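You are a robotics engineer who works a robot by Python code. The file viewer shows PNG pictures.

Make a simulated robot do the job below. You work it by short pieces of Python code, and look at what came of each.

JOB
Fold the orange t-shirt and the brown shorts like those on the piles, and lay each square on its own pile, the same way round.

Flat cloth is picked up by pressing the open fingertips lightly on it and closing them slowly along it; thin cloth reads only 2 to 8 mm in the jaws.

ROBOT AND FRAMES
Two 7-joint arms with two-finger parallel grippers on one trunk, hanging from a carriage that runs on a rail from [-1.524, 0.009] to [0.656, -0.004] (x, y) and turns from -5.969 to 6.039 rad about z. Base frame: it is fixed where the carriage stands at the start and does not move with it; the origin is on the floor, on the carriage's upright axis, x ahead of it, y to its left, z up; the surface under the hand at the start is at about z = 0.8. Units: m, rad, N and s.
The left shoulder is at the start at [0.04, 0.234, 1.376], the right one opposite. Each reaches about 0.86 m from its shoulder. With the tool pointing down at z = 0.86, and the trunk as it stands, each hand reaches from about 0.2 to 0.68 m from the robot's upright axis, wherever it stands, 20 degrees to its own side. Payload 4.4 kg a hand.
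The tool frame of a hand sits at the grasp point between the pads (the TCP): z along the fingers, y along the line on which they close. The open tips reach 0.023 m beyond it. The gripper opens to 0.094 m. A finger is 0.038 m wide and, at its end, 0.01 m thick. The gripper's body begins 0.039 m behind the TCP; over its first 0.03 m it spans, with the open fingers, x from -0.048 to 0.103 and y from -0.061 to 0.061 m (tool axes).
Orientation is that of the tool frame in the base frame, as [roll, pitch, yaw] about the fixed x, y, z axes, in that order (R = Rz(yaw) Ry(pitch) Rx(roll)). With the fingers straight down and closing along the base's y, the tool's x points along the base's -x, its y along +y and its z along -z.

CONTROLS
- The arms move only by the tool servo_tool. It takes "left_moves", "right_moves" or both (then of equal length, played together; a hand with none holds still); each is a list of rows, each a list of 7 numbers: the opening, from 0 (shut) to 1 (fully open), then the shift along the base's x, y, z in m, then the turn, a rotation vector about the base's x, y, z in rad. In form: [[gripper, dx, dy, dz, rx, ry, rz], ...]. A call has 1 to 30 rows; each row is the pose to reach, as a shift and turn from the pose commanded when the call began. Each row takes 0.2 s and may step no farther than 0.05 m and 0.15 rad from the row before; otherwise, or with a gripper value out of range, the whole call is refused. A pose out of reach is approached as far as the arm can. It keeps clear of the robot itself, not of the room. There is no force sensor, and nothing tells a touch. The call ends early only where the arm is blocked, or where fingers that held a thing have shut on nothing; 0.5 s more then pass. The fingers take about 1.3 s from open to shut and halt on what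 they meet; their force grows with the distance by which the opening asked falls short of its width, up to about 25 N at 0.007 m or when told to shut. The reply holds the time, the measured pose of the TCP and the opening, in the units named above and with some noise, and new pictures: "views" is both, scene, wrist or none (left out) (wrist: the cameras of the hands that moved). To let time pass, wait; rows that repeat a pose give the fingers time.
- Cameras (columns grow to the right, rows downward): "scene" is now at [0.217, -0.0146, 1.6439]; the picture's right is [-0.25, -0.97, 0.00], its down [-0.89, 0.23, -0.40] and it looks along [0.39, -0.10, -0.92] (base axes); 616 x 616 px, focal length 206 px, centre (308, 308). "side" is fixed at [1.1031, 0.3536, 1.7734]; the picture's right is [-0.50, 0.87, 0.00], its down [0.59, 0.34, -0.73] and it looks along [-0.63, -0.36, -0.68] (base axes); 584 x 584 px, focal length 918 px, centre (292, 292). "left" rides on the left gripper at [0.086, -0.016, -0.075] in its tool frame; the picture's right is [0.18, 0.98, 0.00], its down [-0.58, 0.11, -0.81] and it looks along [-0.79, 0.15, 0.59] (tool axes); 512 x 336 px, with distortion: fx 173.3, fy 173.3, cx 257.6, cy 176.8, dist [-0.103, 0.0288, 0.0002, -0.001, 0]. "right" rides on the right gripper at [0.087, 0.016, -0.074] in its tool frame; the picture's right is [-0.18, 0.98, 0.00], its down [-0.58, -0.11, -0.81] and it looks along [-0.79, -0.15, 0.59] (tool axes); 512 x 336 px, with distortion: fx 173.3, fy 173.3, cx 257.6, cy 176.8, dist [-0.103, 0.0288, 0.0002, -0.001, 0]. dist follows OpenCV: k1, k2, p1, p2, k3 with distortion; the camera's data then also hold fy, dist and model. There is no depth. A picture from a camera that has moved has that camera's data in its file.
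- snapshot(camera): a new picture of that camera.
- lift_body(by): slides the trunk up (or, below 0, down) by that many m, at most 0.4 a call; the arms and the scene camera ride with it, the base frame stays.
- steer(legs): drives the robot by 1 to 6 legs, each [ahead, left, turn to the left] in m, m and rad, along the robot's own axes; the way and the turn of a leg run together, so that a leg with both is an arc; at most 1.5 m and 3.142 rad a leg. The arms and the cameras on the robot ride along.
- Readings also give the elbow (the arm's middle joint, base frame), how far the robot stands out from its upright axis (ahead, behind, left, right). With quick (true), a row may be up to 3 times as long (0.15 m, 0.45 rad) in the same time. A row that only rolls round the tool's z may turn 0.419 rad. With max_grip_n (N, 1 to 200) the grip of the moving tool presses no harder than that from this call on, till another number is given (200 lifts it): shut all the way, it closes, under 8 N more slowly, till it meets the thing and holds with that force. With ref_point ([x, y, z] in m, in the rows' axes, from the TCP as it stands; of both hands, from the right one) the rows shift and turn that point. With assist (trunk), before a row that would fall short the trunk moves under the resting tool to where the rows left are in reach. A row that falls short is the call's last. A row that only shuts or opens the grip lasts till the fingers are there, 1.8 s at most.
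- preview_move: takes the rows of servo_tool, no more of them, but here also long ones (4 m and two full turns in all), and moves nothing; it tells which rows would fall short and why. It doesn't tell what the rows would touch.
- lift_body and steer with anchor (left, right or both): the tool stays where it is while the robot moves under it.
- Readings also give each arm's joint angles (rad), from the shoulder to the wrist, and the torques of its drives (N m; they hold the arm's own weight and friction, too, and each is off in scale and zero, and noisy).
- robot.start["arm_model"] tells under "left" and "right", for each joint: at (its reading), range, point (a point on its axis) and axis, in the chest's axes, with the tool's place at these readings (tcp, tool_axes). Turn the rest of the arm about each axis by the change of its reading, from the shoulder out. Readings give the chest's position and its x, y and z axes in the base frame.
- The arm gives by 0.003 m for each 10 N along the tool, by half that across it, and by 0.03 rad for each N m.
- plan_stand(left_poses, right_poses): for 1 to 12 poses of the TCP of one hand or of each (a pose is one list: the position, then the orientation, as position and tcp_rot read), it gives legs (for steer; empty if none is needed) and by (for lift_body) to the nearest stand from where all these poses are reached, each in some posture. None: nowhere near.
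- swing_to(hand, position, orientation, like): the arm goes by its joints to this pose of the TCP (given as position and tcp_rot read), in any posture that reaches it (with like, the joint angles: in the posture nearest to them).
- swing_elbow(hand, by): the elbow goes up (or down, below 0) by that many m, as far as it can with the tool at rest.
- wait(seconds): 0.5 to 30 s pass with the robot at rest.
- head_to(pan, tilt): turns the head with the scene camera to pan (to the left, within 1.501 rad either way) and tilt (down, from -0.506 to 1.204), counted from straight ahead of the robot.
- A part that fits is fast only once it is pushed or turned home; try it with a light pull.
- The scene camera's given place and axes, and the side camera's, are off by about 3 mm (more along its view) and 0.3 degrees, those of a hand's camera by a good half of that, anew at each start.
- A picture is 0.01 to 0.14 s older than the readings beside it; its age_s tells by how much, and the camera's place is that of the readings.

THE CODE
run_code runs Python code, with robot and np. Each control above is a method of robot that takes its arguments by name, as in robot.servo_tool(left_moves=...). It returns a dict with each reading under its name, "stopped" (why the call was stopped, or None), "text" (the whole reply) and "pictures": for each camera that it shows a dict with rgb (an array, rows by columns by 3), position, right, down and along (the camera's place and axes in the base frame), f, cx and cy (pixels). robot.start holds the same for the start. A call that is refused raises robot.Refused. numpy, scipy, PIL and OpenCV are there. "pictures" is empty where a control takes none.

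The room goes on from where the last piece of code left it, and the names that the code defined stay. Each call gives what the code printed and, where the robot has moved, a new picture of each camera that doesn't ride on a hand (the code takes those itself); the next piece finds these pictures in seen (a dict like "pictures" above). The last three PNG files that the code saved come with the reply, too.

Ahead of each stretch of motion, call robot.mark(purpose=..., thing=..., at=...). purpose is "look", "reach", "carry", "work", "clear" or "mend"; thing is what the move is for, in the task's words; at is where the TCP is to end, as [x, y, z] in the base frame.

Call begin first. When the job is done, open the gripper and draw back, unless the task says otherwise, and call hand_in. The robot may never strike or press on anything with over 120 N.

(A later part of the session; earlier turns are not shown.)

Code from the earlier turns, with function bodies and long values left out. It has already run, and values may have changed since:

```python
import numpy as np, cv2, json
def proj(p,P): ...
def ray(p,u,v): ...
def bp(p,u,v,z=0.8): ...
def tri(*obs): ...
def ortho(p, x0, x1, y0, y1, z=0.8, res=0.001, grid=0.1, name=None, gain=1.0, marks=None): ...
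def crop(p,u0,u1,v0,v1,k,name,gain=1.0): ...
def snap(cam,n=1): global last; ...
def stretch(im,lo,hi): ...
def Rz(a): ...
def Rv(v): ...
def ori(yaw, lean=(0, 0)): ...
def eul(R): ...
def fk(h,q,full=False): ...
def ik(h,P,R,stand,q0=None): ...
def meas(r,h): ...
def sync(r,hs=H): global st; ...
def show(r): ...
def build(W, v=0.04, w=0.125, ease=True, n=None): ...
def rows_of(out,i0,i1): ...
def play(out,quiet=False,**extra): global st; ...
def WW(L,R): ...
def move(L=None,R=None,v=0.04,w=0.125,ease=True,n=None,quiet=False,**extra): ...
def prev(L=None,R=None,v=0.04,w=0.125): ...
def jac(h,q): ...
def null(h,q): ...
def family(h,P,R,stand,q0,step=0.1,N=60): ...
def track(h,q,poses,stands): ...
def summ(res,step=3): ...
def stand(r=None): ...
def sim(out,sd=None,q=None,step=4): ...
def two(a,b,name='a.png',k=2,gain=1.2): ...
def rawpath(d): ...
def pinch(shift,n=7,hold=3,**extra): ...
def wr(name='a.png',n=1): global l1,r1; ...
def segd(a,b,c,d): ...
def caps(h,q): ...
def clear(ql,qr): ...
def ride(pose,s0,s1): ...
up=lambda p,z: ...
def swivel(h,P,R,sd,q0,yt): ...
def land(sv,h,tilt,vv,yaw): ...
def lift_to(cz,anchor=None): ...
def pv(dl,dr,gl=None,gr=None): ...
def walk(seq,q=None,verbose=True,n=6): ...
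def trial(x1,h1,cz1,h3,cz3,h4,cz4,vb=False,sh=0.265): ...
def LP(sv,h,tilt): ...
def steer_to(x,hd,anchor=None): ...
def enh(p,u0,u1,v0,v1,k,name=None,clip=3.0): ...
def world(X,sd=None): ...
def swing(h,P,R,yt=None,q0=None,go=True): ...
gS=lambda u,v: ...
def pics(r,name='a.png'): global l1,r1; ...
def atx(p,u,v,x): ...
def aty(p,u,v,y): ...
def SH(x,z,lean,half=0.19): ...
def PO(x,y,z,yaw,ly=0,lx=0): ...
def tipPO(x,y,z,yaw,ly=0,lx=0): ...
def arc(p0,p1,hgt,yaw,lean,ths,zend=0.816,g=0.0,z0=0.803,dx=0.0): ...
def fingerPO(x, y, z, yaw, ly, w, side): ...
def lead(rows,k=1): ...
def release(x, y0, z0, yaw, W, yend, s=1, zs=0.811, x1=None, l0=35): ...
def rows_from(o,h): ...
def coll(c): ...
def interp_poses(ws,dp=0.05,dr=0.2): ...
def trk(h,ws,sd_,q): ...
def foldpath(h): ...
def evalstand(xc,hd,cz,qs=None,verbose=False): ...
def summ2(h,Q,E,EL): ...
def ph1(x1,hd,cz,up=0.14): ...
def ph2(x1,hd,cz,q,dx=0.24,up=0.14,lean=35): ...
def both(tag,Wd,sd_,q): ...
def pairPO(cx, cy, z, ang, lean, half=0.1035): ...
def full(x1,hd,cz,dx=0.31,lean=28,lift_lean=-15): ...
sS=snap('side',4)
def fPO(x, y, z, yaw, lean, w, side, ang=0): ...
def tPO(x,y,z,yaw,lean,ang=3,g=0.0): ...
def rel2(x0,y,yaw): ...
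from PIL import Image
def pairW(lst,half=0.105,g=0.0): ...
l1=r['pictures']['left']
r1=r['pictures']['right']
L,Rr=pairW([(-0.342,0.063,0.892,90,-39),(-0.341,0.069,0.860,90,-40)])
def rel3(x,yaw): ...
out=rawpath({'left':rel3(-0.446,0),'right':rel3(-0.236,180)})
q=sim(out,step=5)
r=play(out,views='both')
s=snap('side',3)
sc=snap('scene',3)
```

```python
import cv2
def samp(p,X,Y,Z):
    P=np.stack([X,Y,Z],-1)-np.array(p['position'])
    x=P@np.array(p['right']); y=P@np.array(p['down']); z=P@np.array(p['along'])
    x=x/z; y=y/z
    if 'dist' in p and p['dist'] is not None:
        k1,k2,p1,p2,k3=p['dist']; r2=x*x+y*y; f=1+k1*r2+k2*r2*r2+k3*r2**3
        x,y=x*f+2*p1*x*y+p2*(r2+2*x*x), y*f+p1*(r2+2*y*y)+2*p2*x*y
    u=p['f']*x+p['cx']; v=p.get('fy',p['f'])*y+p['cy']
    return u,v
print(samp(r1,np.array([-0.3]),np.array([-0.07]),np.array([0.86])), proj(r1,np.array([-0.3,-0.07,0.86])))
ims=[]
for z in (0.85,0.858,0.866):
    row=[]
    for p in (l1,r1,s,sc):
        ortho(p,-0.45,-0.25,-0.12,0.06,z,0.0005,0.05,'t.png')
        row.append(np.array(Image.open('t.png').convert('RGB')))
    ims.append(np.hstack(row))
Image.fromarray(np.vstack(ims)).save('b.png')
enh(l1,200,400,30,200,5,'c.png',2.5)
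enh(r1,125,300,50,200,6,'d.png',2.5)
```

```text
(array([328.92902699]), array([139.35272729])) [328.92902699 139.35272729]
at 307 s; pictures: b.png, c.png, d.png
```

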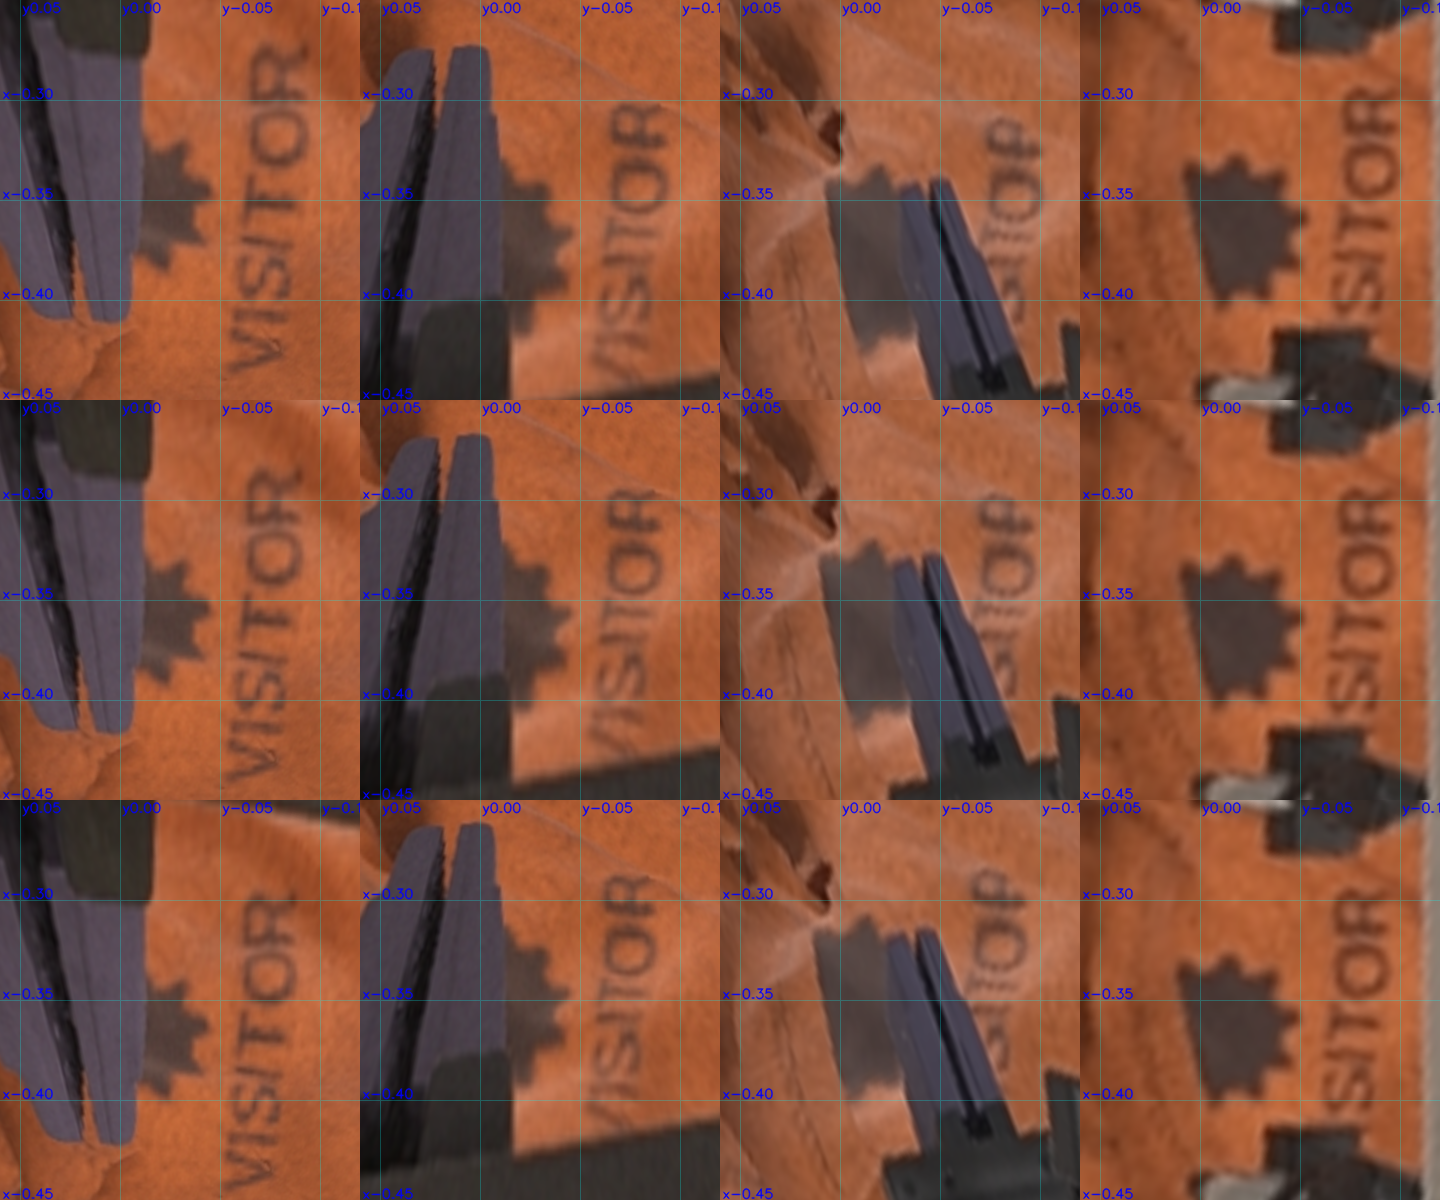

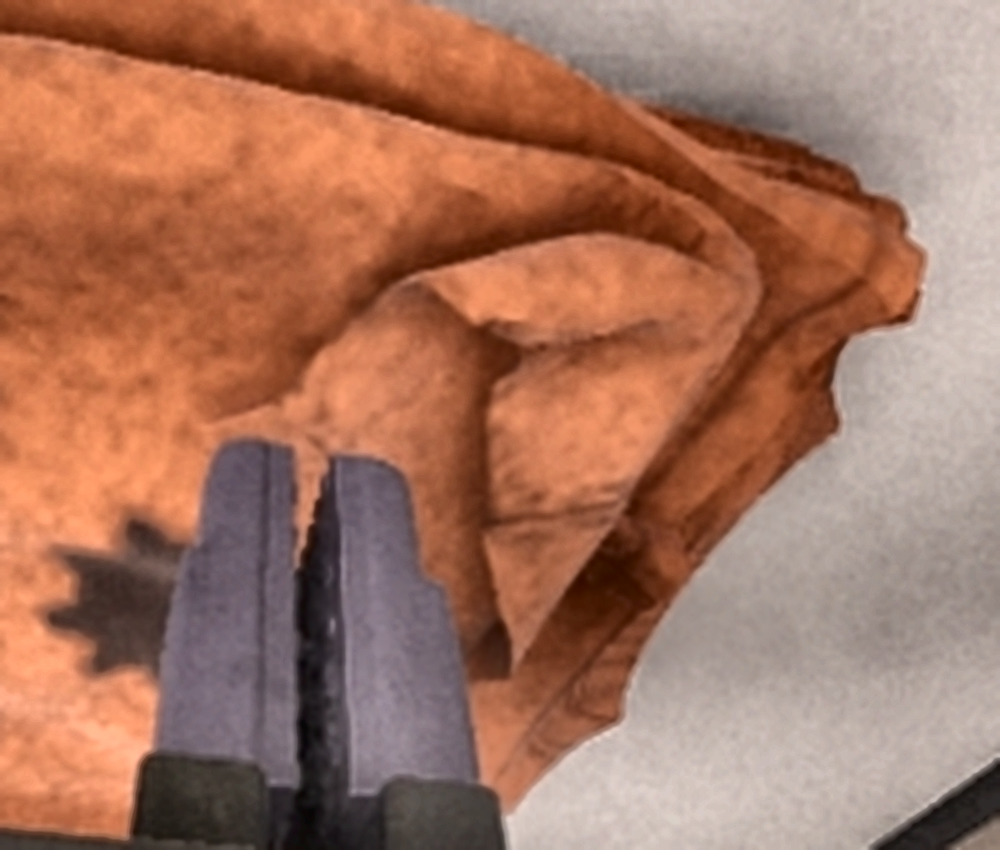

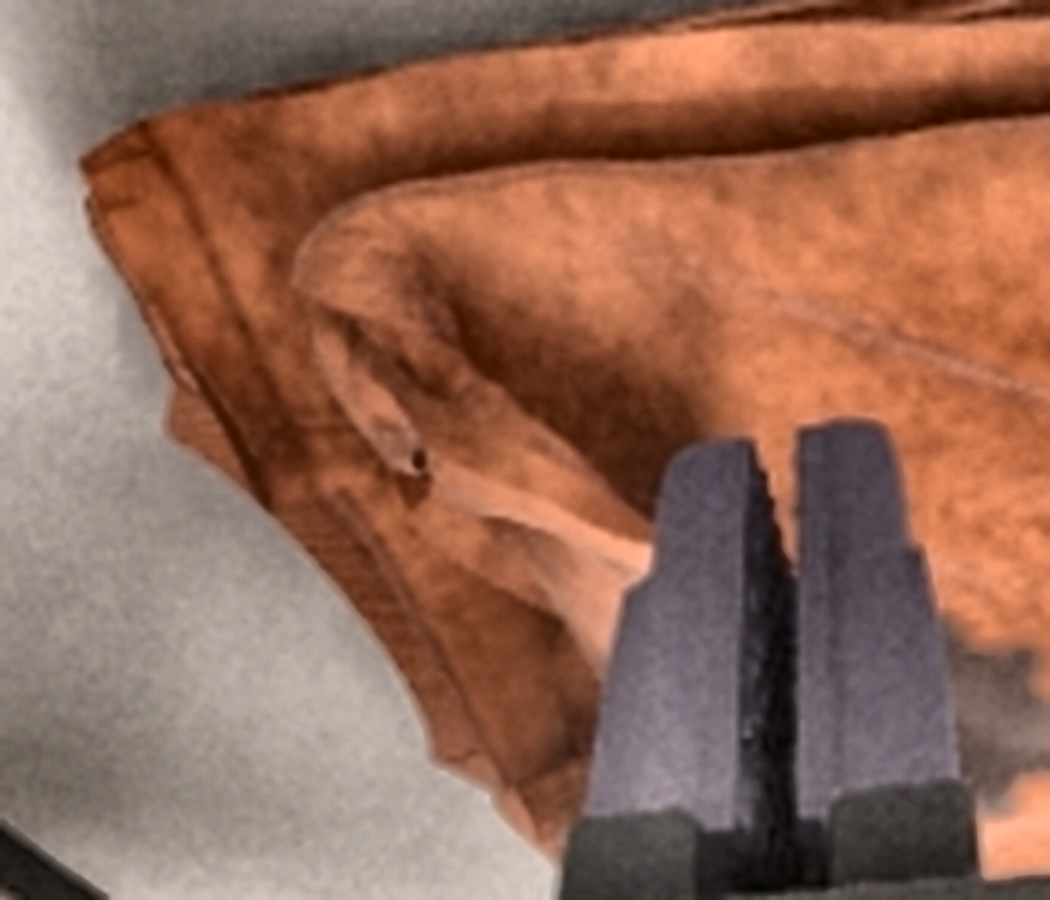

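```python
robot.mark(purpose='work',thing='orange t-shirt: turn the collar end back flat',at=[-0.44,0.24,0.91])
def scoop(x0,x1,x2,yaw,ystart):
    rows=[]
    for i in range(1,8):
        f=i/7
        rows.append(fingerPO(x0+(x1-x0)*min(1,f*1.5),-0.003+(ystart+0.003)*min(1,f*1.3),0.927+(0.859-0.927)*f**1.3,yaw,6+24*f,0.004+0.09*f,-1))
    ys=np.linspace(ystart+0.008,0.195,13)
    for y in ys:
        z=np.interp(y,[-0.03,0.03,0.08,0.12,0.16,0.195],[0.857,0.856,0.854,0.851,0.846,0.844])
        rows.append(fingerPO(x1+(x2-x1)*np.clip((y-0.05)/0.12,0,1),y,z,yaw,30,0.094,-1))
    for y,z,ln in [(0.212,0.852,28),(0.222,0.875,23),(0.226,0.90,17)]:
        rows.append(fingerPO(x2,y,z,yaw,ln,0.094,-1))
    return lead(rows)
out=rawpath({'left':scoop(-0.446,-0.436,-0.44,0,-0.032),'right':scoop(-0.236,-0.258,-0.25,180,-0.02)})
q=sim(out,step=5); print(clear(q['left'],q['right']))
```

```text
left N 23 max err 0.0001 max elbow y 0.198 min elbow z 1.259 
   qmin [-0.    0.26 -1.97  1.12 -0.62 -1.24  0.19] 
   qmax [ 0.47  0.4  -1.83  1.54  0.1  -0.94  0.69]
    0 [ 0.11  0.4  -1.93  1.54 -0.21 -1.19  0.42] err 0.0 elbow [-0.707  0.067  1.273]
    5 [ 0.01  0.28 -1.96  1.25 -0.56 -1.23  0.64] err 0.0 elbow [-0.665  0.033  1.261]
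    10 [ 0.09  0.28 -1.93  1.22 -0.55 -1.18  0.63] err 0.0 elbow [-0.662  0.063  1.261]
    15 [ 0.22  0.29 -1.88  1.2  -0.43 -1.07  0.54] err 0.0 elbow [-0.664  0.111  1.267]
    20 [ 0.35  0.28 -1.84  1.15 -0.26 -0.94  0.42] err 0.0 elbow [-0.66   0.159  1.279]
    22 [ 0.47  0.35 -1.83  1.36  0.1  -0.98  0.19] err 0.0 elbow [-0.689  0.198  1.302]
right N 23 max err 0.0001 max elbow y 0.215 min elbow z 1.26 
   qmin [ 0.07  0.27 -2.05  1.14 -0.56 -1.25  0.27] 
   qmax [ 0.54  0.43 -1.94  1.57  0.12 -0.94  0.73]
    0 [ 0.18  0.43 -2.04  1.57 -0.19 -1.18  0.5 ] err 0.0 elbow [0.011 0.088 1.279]
    5 [ 0.08  0.29 -2.05  1.28 -0.5  -1.24  0.69] err 0.0 elbow [-0.036  0.056  1.262]
    10 [ 0.16  0.29 -2.02  1.24 -0.49 -1.19  0.68] err 0.0 elbow [-0.04   0.084  1.263]
    15 [ 0.28  0.3  -1.98  1.22 -0.39 -1.08  0.61] err 0.0 elbow [-0.036  0.128  1.272]
    20 [ 0.41  0.29 -1.95  1.17 -0.23 -0.94  0.5 ] err 0.0 elbow [-0.038  0.174  1.286]
    22 [ 0.54  0.37 -1.94  1.38  0.12 -0.95  0.27] err 0.0 elbow [-0.011  0.215  1.314]
(0.07, 0.22)
at 307 s; pictures: none, as the robot has not moved
```

```python
r=play(out,views='both')
wr('a.png',2)
s=snap('side',3)
enh(s,380,584,40,215,6,'b.png',2.0)
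sc=snap('scene',3)
ortho(sc,-0.56,-0.14,-0.16,0.24,0.855,0.0005,0.05,'c.png',gain=1.1)
```

```text
rows 23 wall 119.1
t 313.2 stopped None base [-0.3529, 0.0031, 1.569] chest z 1.6283
  left [-0.4408  0.2643  0.9349] err mm [-0.8  0.1 -0.8] rot err [ 0.004 -0.002  0.002] w 0.0937 q [0.475, 0.36, -1.84, 1.361, 0.093, -0.97, 0.202] tau [7.57, -1.18, 1.57, 4.52, -0.38, 0.01, 0.09]
  right [-0.2497  0.2648  0.9363] err mm [0.3 0.6 0.6] rot err [ 0.004 -0.002  0.002] w 0.094 q [0.536, 0.365, -1.937, 1.379, 0.115, -0.962, 0.274] tau [9.43, 2.15, 4.02, 4.68, 0.02, -0.11, 0.3]
at 314 s; pictures: scene, side, a.png, b.png, c.png
```

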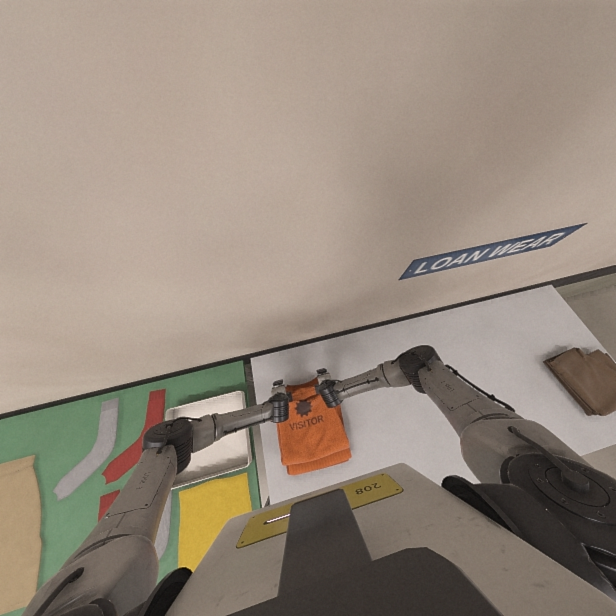

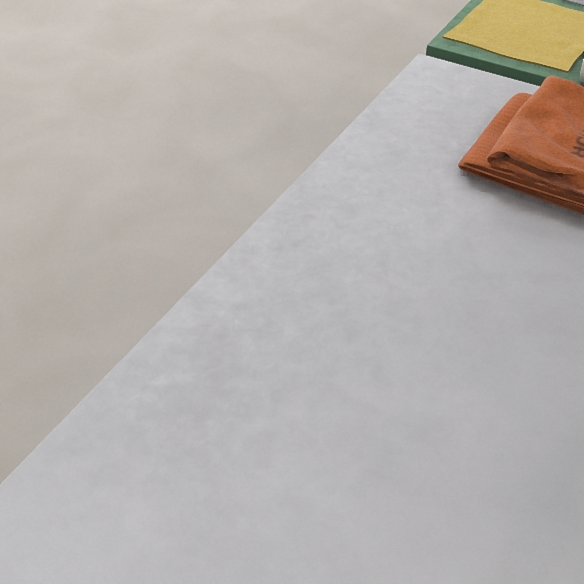

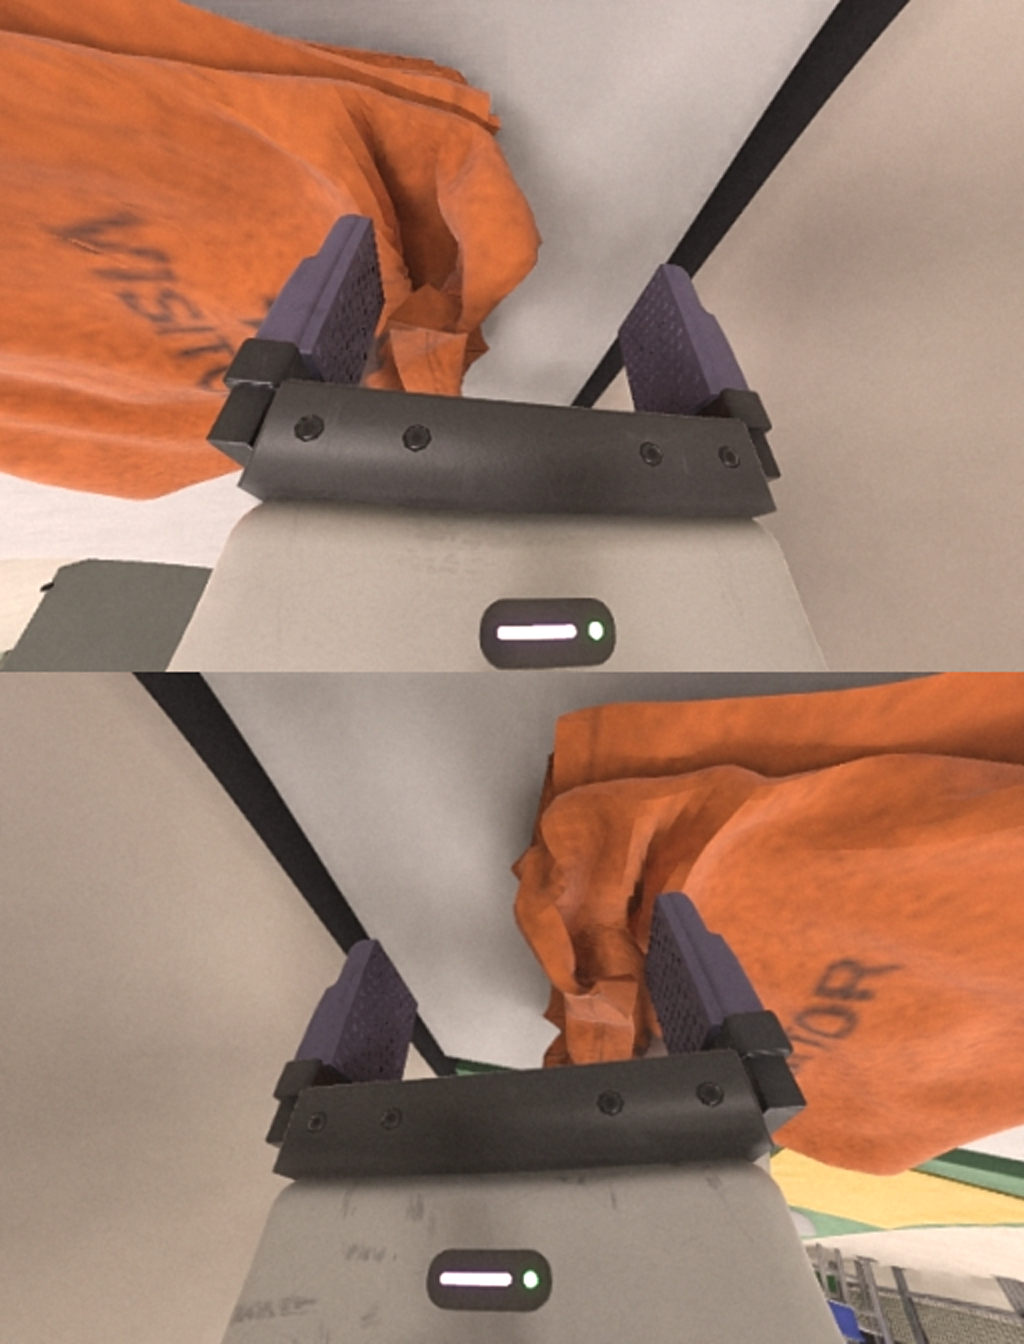

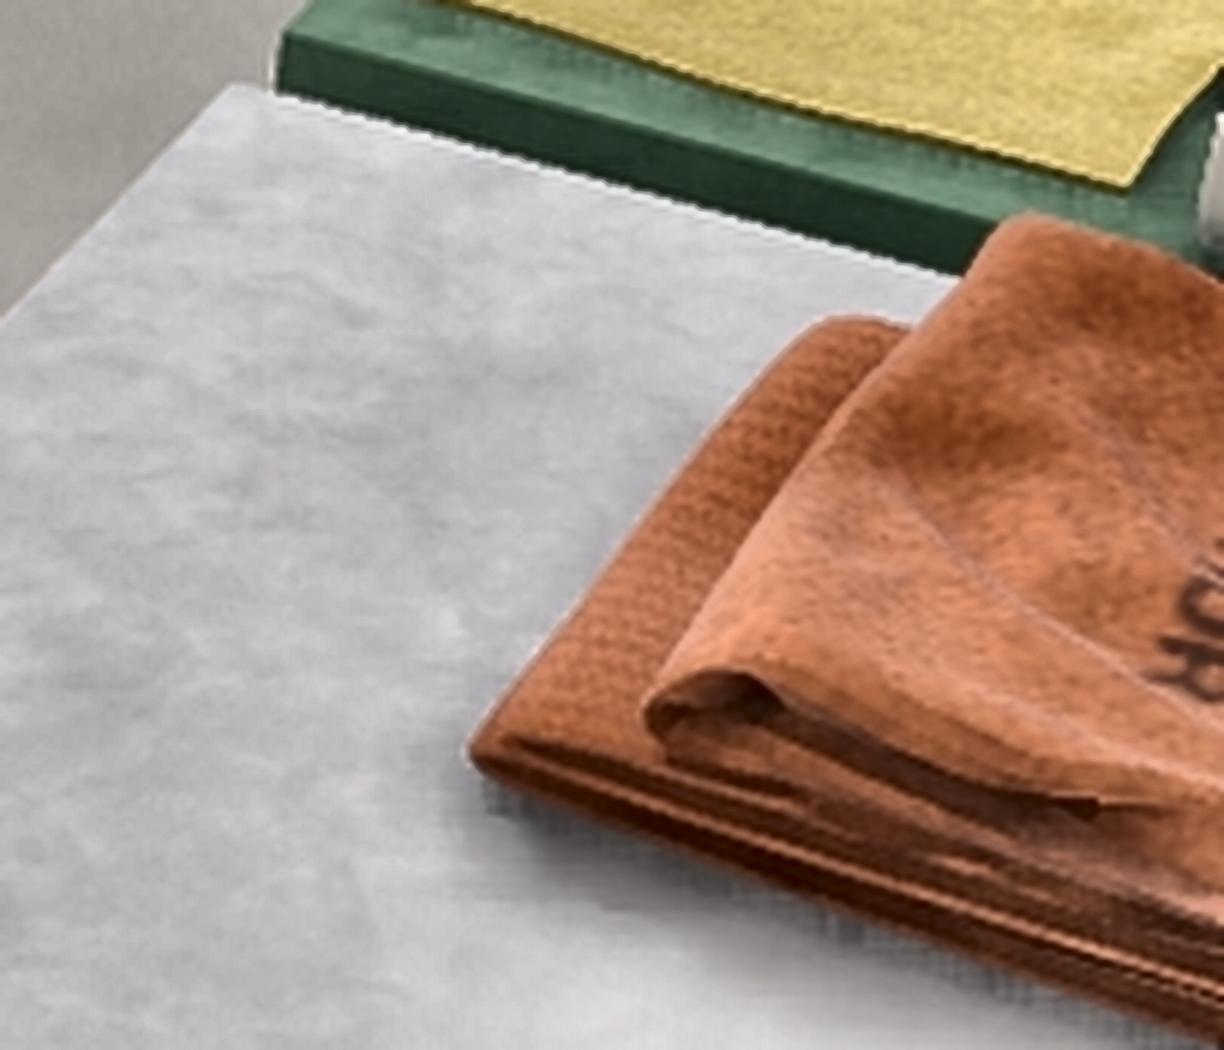

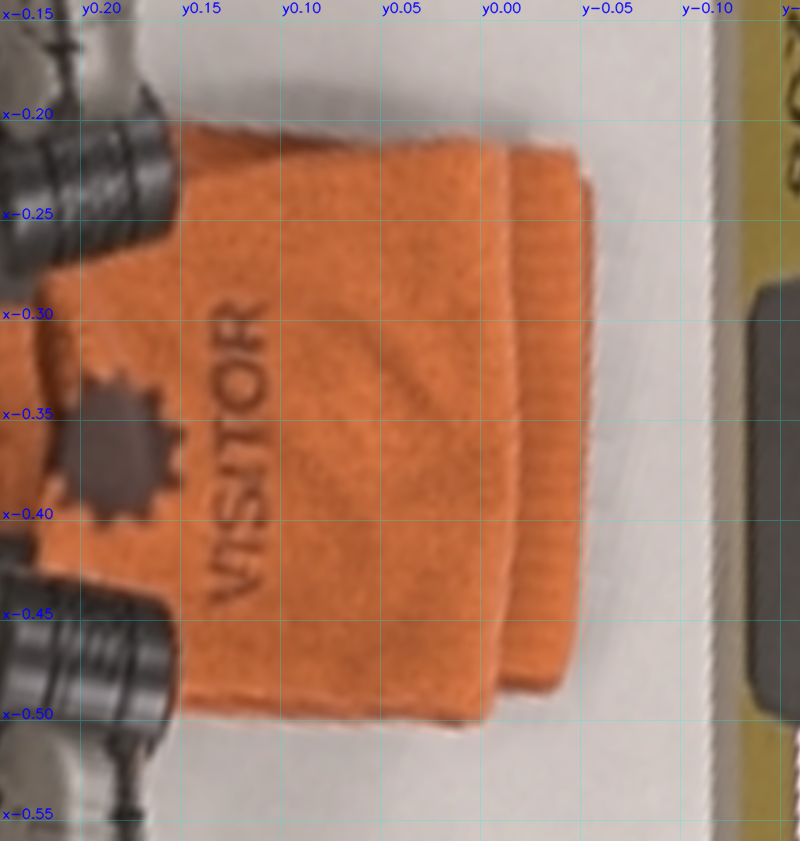

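```python
wr('a.png',4)
enh(l1,100,310,10,215,5,'b.png',2.5)
enh(r1,225,430,5,210,5,'c.png',2.5)
sc=snap('scene',4)
ortho(sc,-0.58,-0.12,-0.12,0.42,0.845,0.0005,0.05,'d.png',gain=1.1)
print(np.round(bp(s,458.5,166,0.8226),4),np.round(bp(sS,397,148,0.8226),4))
print(np.round(bp(s,521,93,0.83),4),np.round(bp(sS,459,77,0.83),4))
```

```text
[-0.2055 -0.0598  0.8226] [-0.2019 -0.1782  0.8226]
[-0.4839 -0.0447  0.83  ] [-0.4802 -0.1731  0.83  ]
at 314 s; pictures: b.png, c.png, d.png
```

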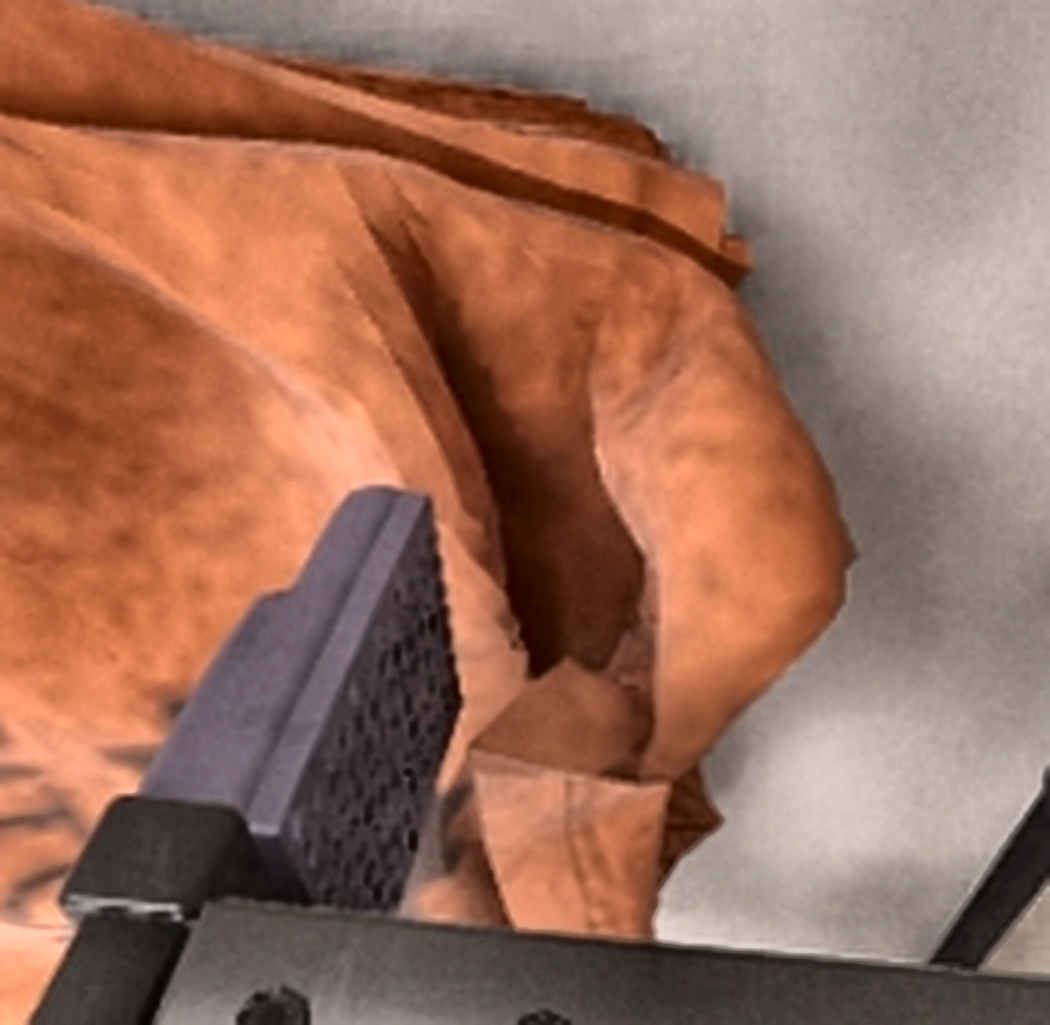

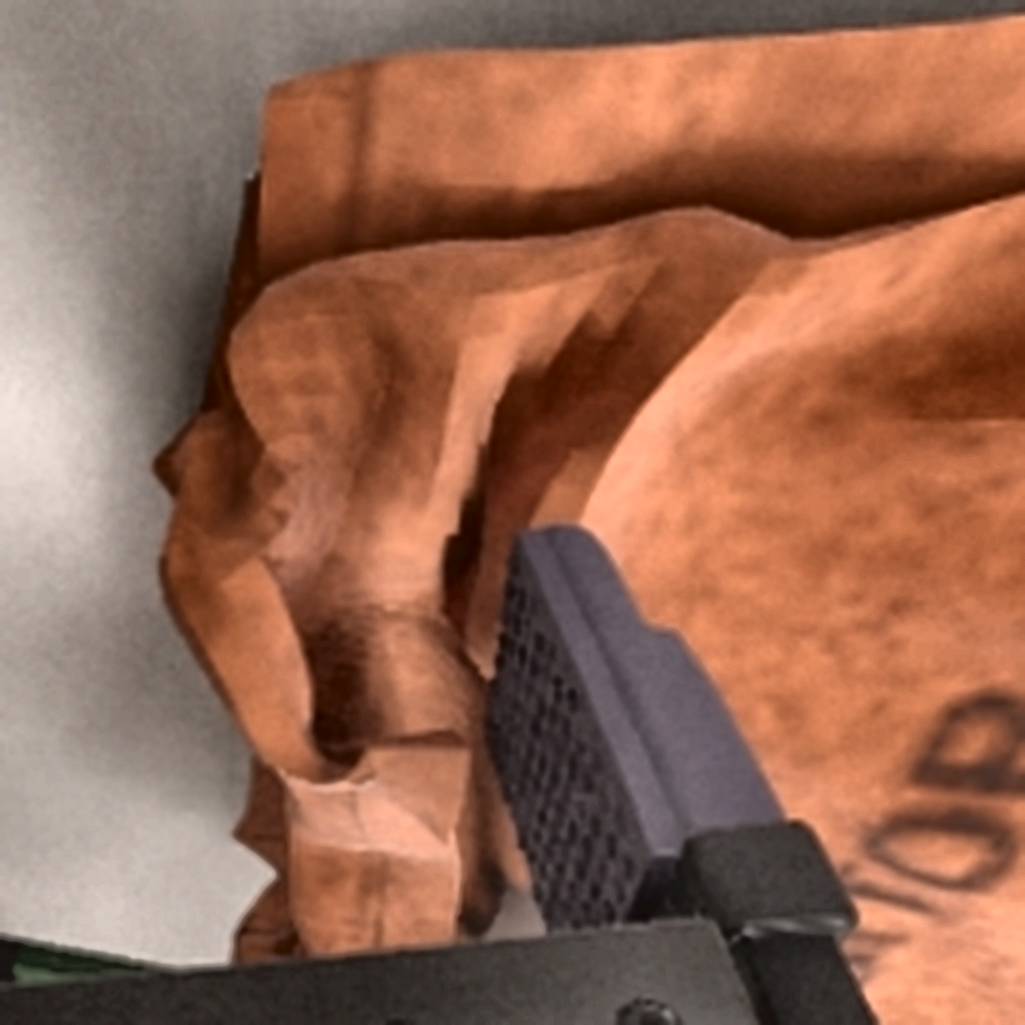

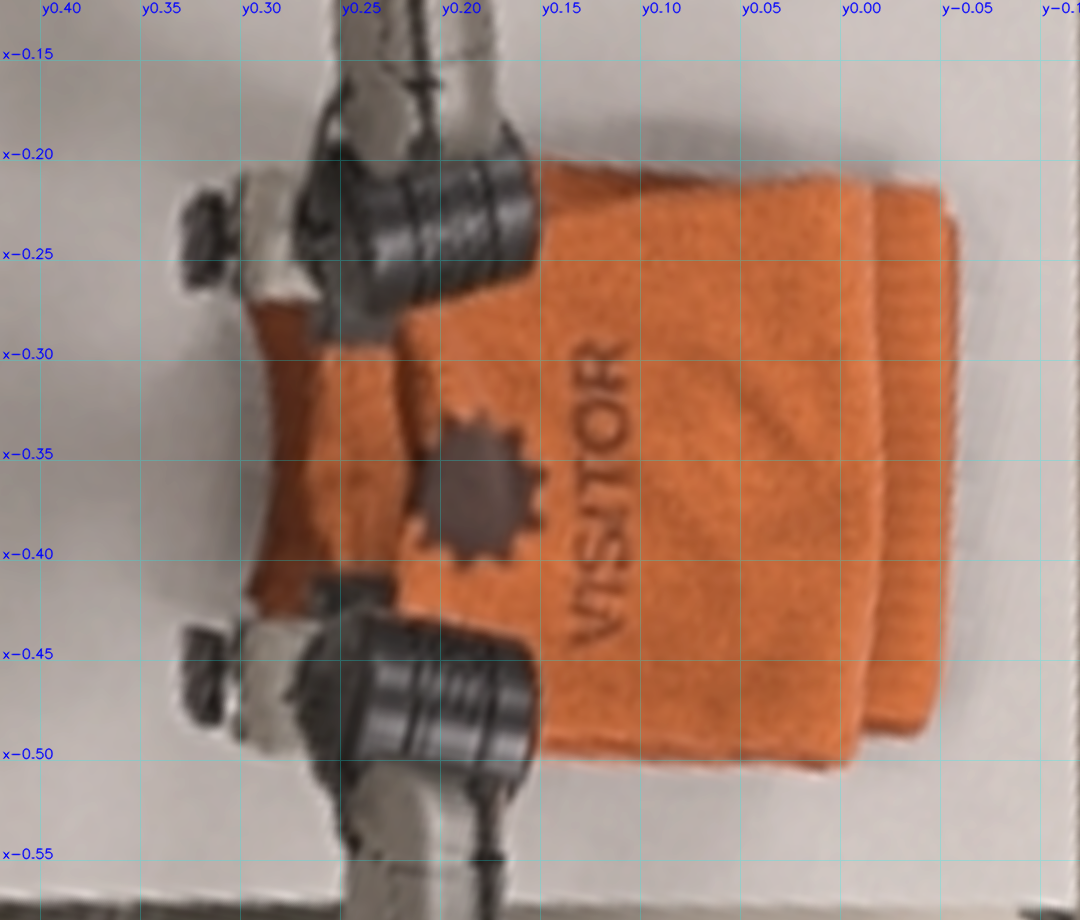

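```python
print(l1['position'],r1['position'],sc['position'])
ims=[]
for p,x0,x1 in ((l1,-0.52,-0.33),(r1,-0.37,-0.18)):
    row=[]
    for z in (0.85,0.87,0.89):
        ortho(p,x0,x1,0.14,0.34,z,0.0004,0.025,'t.png',gain=1.1)
        row.append(np.array(Image.open('t.png').convert('RGB')))
    ims.append(np.hstack(row))
Image.fromarray(np.vstack(ims[::-1])).save('b.png')
enh(sc,262,362,365,485,9,'c.png',2.5)
```

```text
[-0.5271  0.2258  1.0007] [-0.1634  0.227   1.0023] [-0.3354  0.2186  1.8957]
at 314 s; pictures: t.png, b.png, c.png
```

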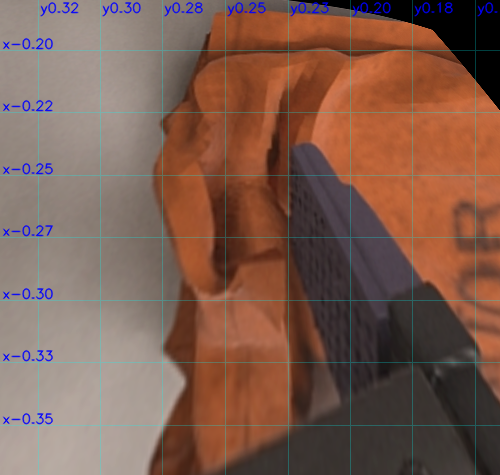

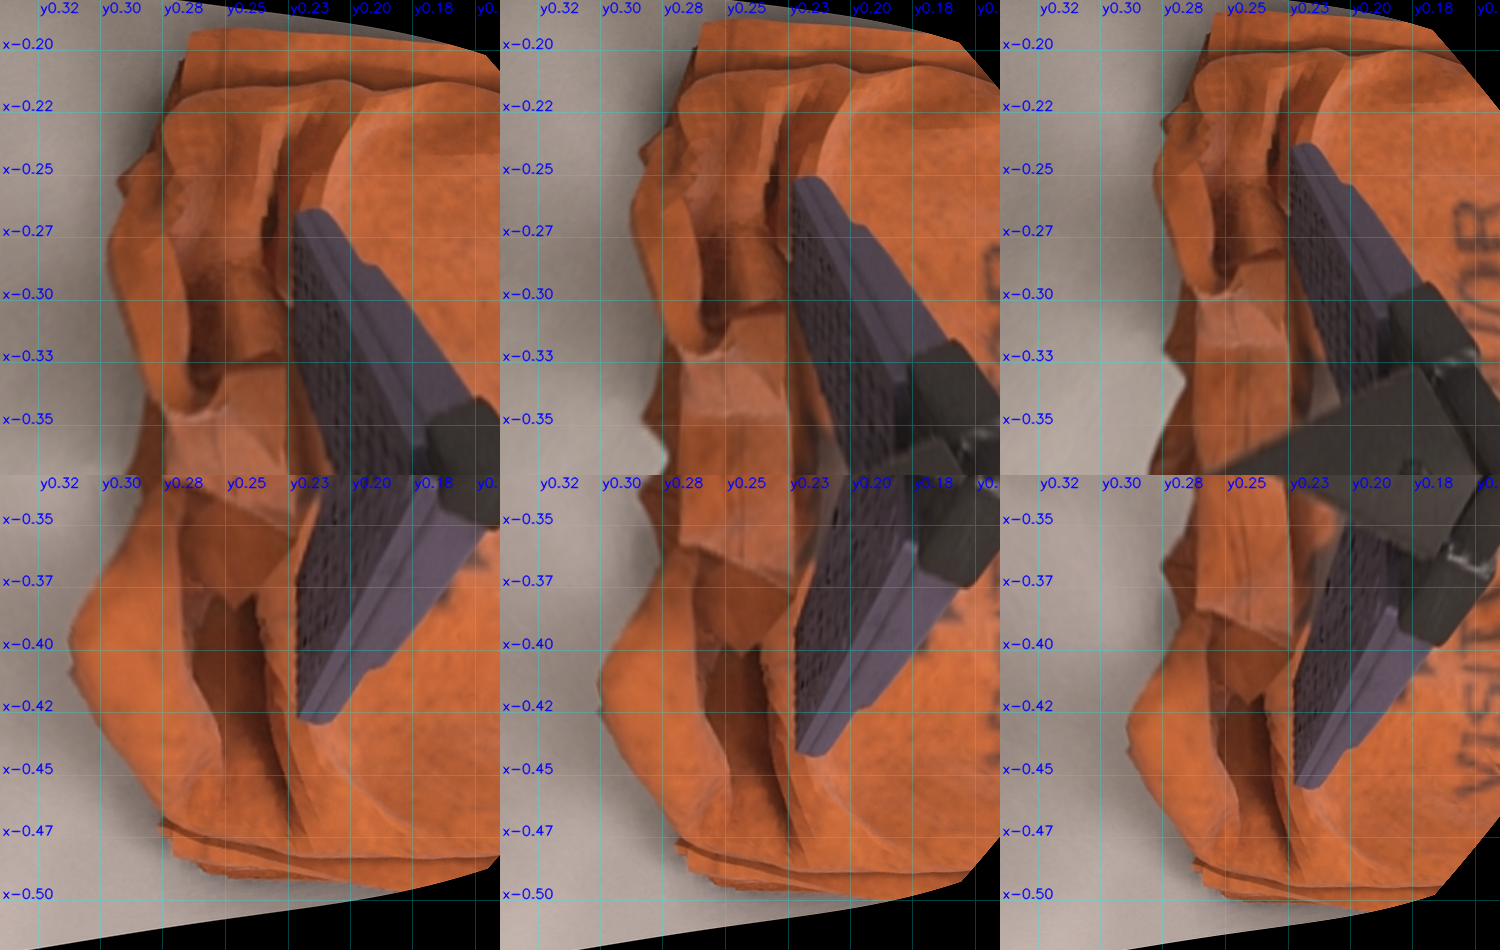

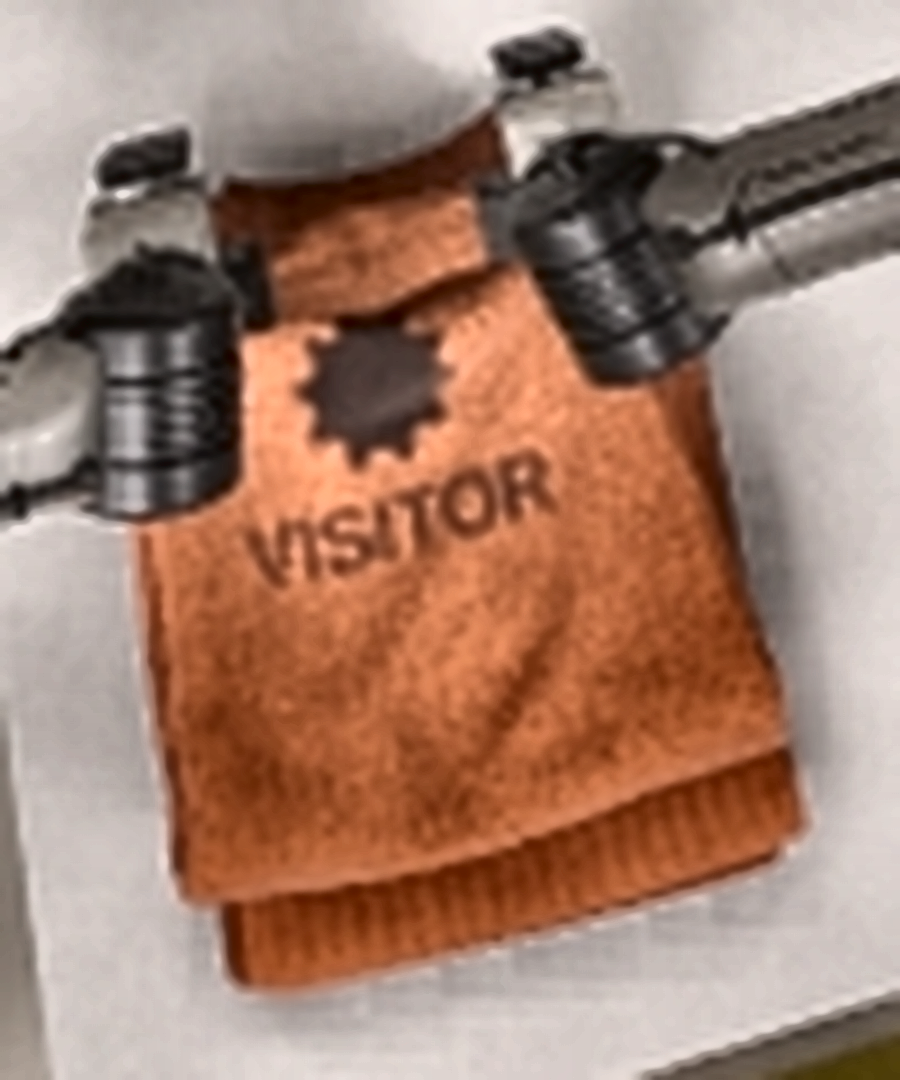

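```python
robot.mark(purpose='mend',thing='orange t-shirt: draw the shifted top layer back',at=[-0.45,-0.007,0.874])
def dn(x,yaw):
    return [tipPO(x,0.235,0.935,yaw,12)+(0.75,),tipPO(x,0.13,0.925,yaw,3)+(0.2,),tipPO(x,0.075,0.89,yaw,0)+(0.0,),tipPO(x,0.070,0.862,yaw,0)+(0.0,),tipPO(x,0.066,0.8505,yaw,0)+(0.0,),tipPO(x+0.002,0.036,0.8505,yaw,0)+(0.0,)]
L=dn(-0.455,0); Rr=dn(-0.257,180)
out=build(WW(L,Rr),[0.025,0.03,0.025,0.015,0.008,0.011],0.1)
q=sim(out,step=5); print(clear(q['left'],q['right']))
r=play(out,views='both')
wr('a.png',2)
s=snap('side',3)
enh(s,420,584,60,225,6,'b.png',2.0)
sc=snap('scene',3)
ortho(sc,-0.58,-0.12,-0.12,0.36,0.85,0.0005,0.05,'c.png',gain=1.1)
```

```text
left N 16 max err 0.0003 max elbow y 0.2 min elbow z 1.268 
   qmin [ 0.19  0.31 -1.93  1.23  0.09 -1.06  0.18] 
   qmax [ 0.49  0.44 -1.84  1.57  0.19 -0.86  0.28]
    0 [ 0.48  0.38 -1.84  1.41  0.12 -1.    0.19] err 0.0 elbow [-0.698  0.2    1.307]
    5 [ 0.37  0.44 -1.9   1.57  0.19 -1.06  0.21] err 0.0 elbow [-0.72   0.16   1.298]
    10 [ 0.25  0.34 -1.92  1.28  0.16 -0.89  0.24] err 0.0 elbow [-0.683  0.119  1.273]
    15 [ 0.19  0.31 -1.93  1.23  0.09 -0.88  0.28] err 0.0 elbow [-0.675  0.098  1.268]
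right N 16 max err 0.0003 max elbow y 0.216 min elbow z 1.268 
   qmin [ 0.24  0.29 -2.02  1.23  0.12 -1.06  0.25] 
   qmax [ 0.55  0.41 -1.94  1.56  0.22 -0.86  0.35]
    0 [ 0.54  0.38 -1.94  1.42  0.14 -0.98  0.26] err 0.0 elbow [-0.007  0.215  1.315]
    5 [ 0.43  0.4  -1.99  1.56  0.22 -1.05  0.28] err 0.0 elbow [0.003 0.178 1.3  ]
    10 [ 0.3   0.3  -2.01  1.27  0.19 -0.88  0.3 ] err 0.0 elbow [-0.034  0.133  1.274]
    15 [ 0.24  0.29 -2.02  1.23  0.12 -0.87  0.35] err 0.0 elbow [-0.038  0.112  1.268]
(0.078, 0.219)
rows 16 wall 96.3
t 317.2 stopped None base [-0.3529, 0.0031, 1.569] chest z 1.6276
  left [-0.4535  0.0366  0.8731] err mm [-0.5  0.6 -0.4] rot err [0.002 0.003 0.004] w 0.0 q [0.183, 0.321, -1.923, 1.239, 0.082, -0.88, 0.286] tau [0.13, -0.15, -1.52, 4.48, 0.2, 0.06, 0.1]
  right [-0.2548  0.0374  0.8743] err mm [0.2 1.4 0.8] rot err [0.006 0.    0.002] w 0.0 q [0.227, 0.291, -2.005, 1.236, 0.105, -0.883, 0.347] tau [0.97, 2.35, 0.53, 5.54, 0.35, -0.01, 0.38]
at 317 s; pictures: scene, side, a.png, b.png, c.png
```

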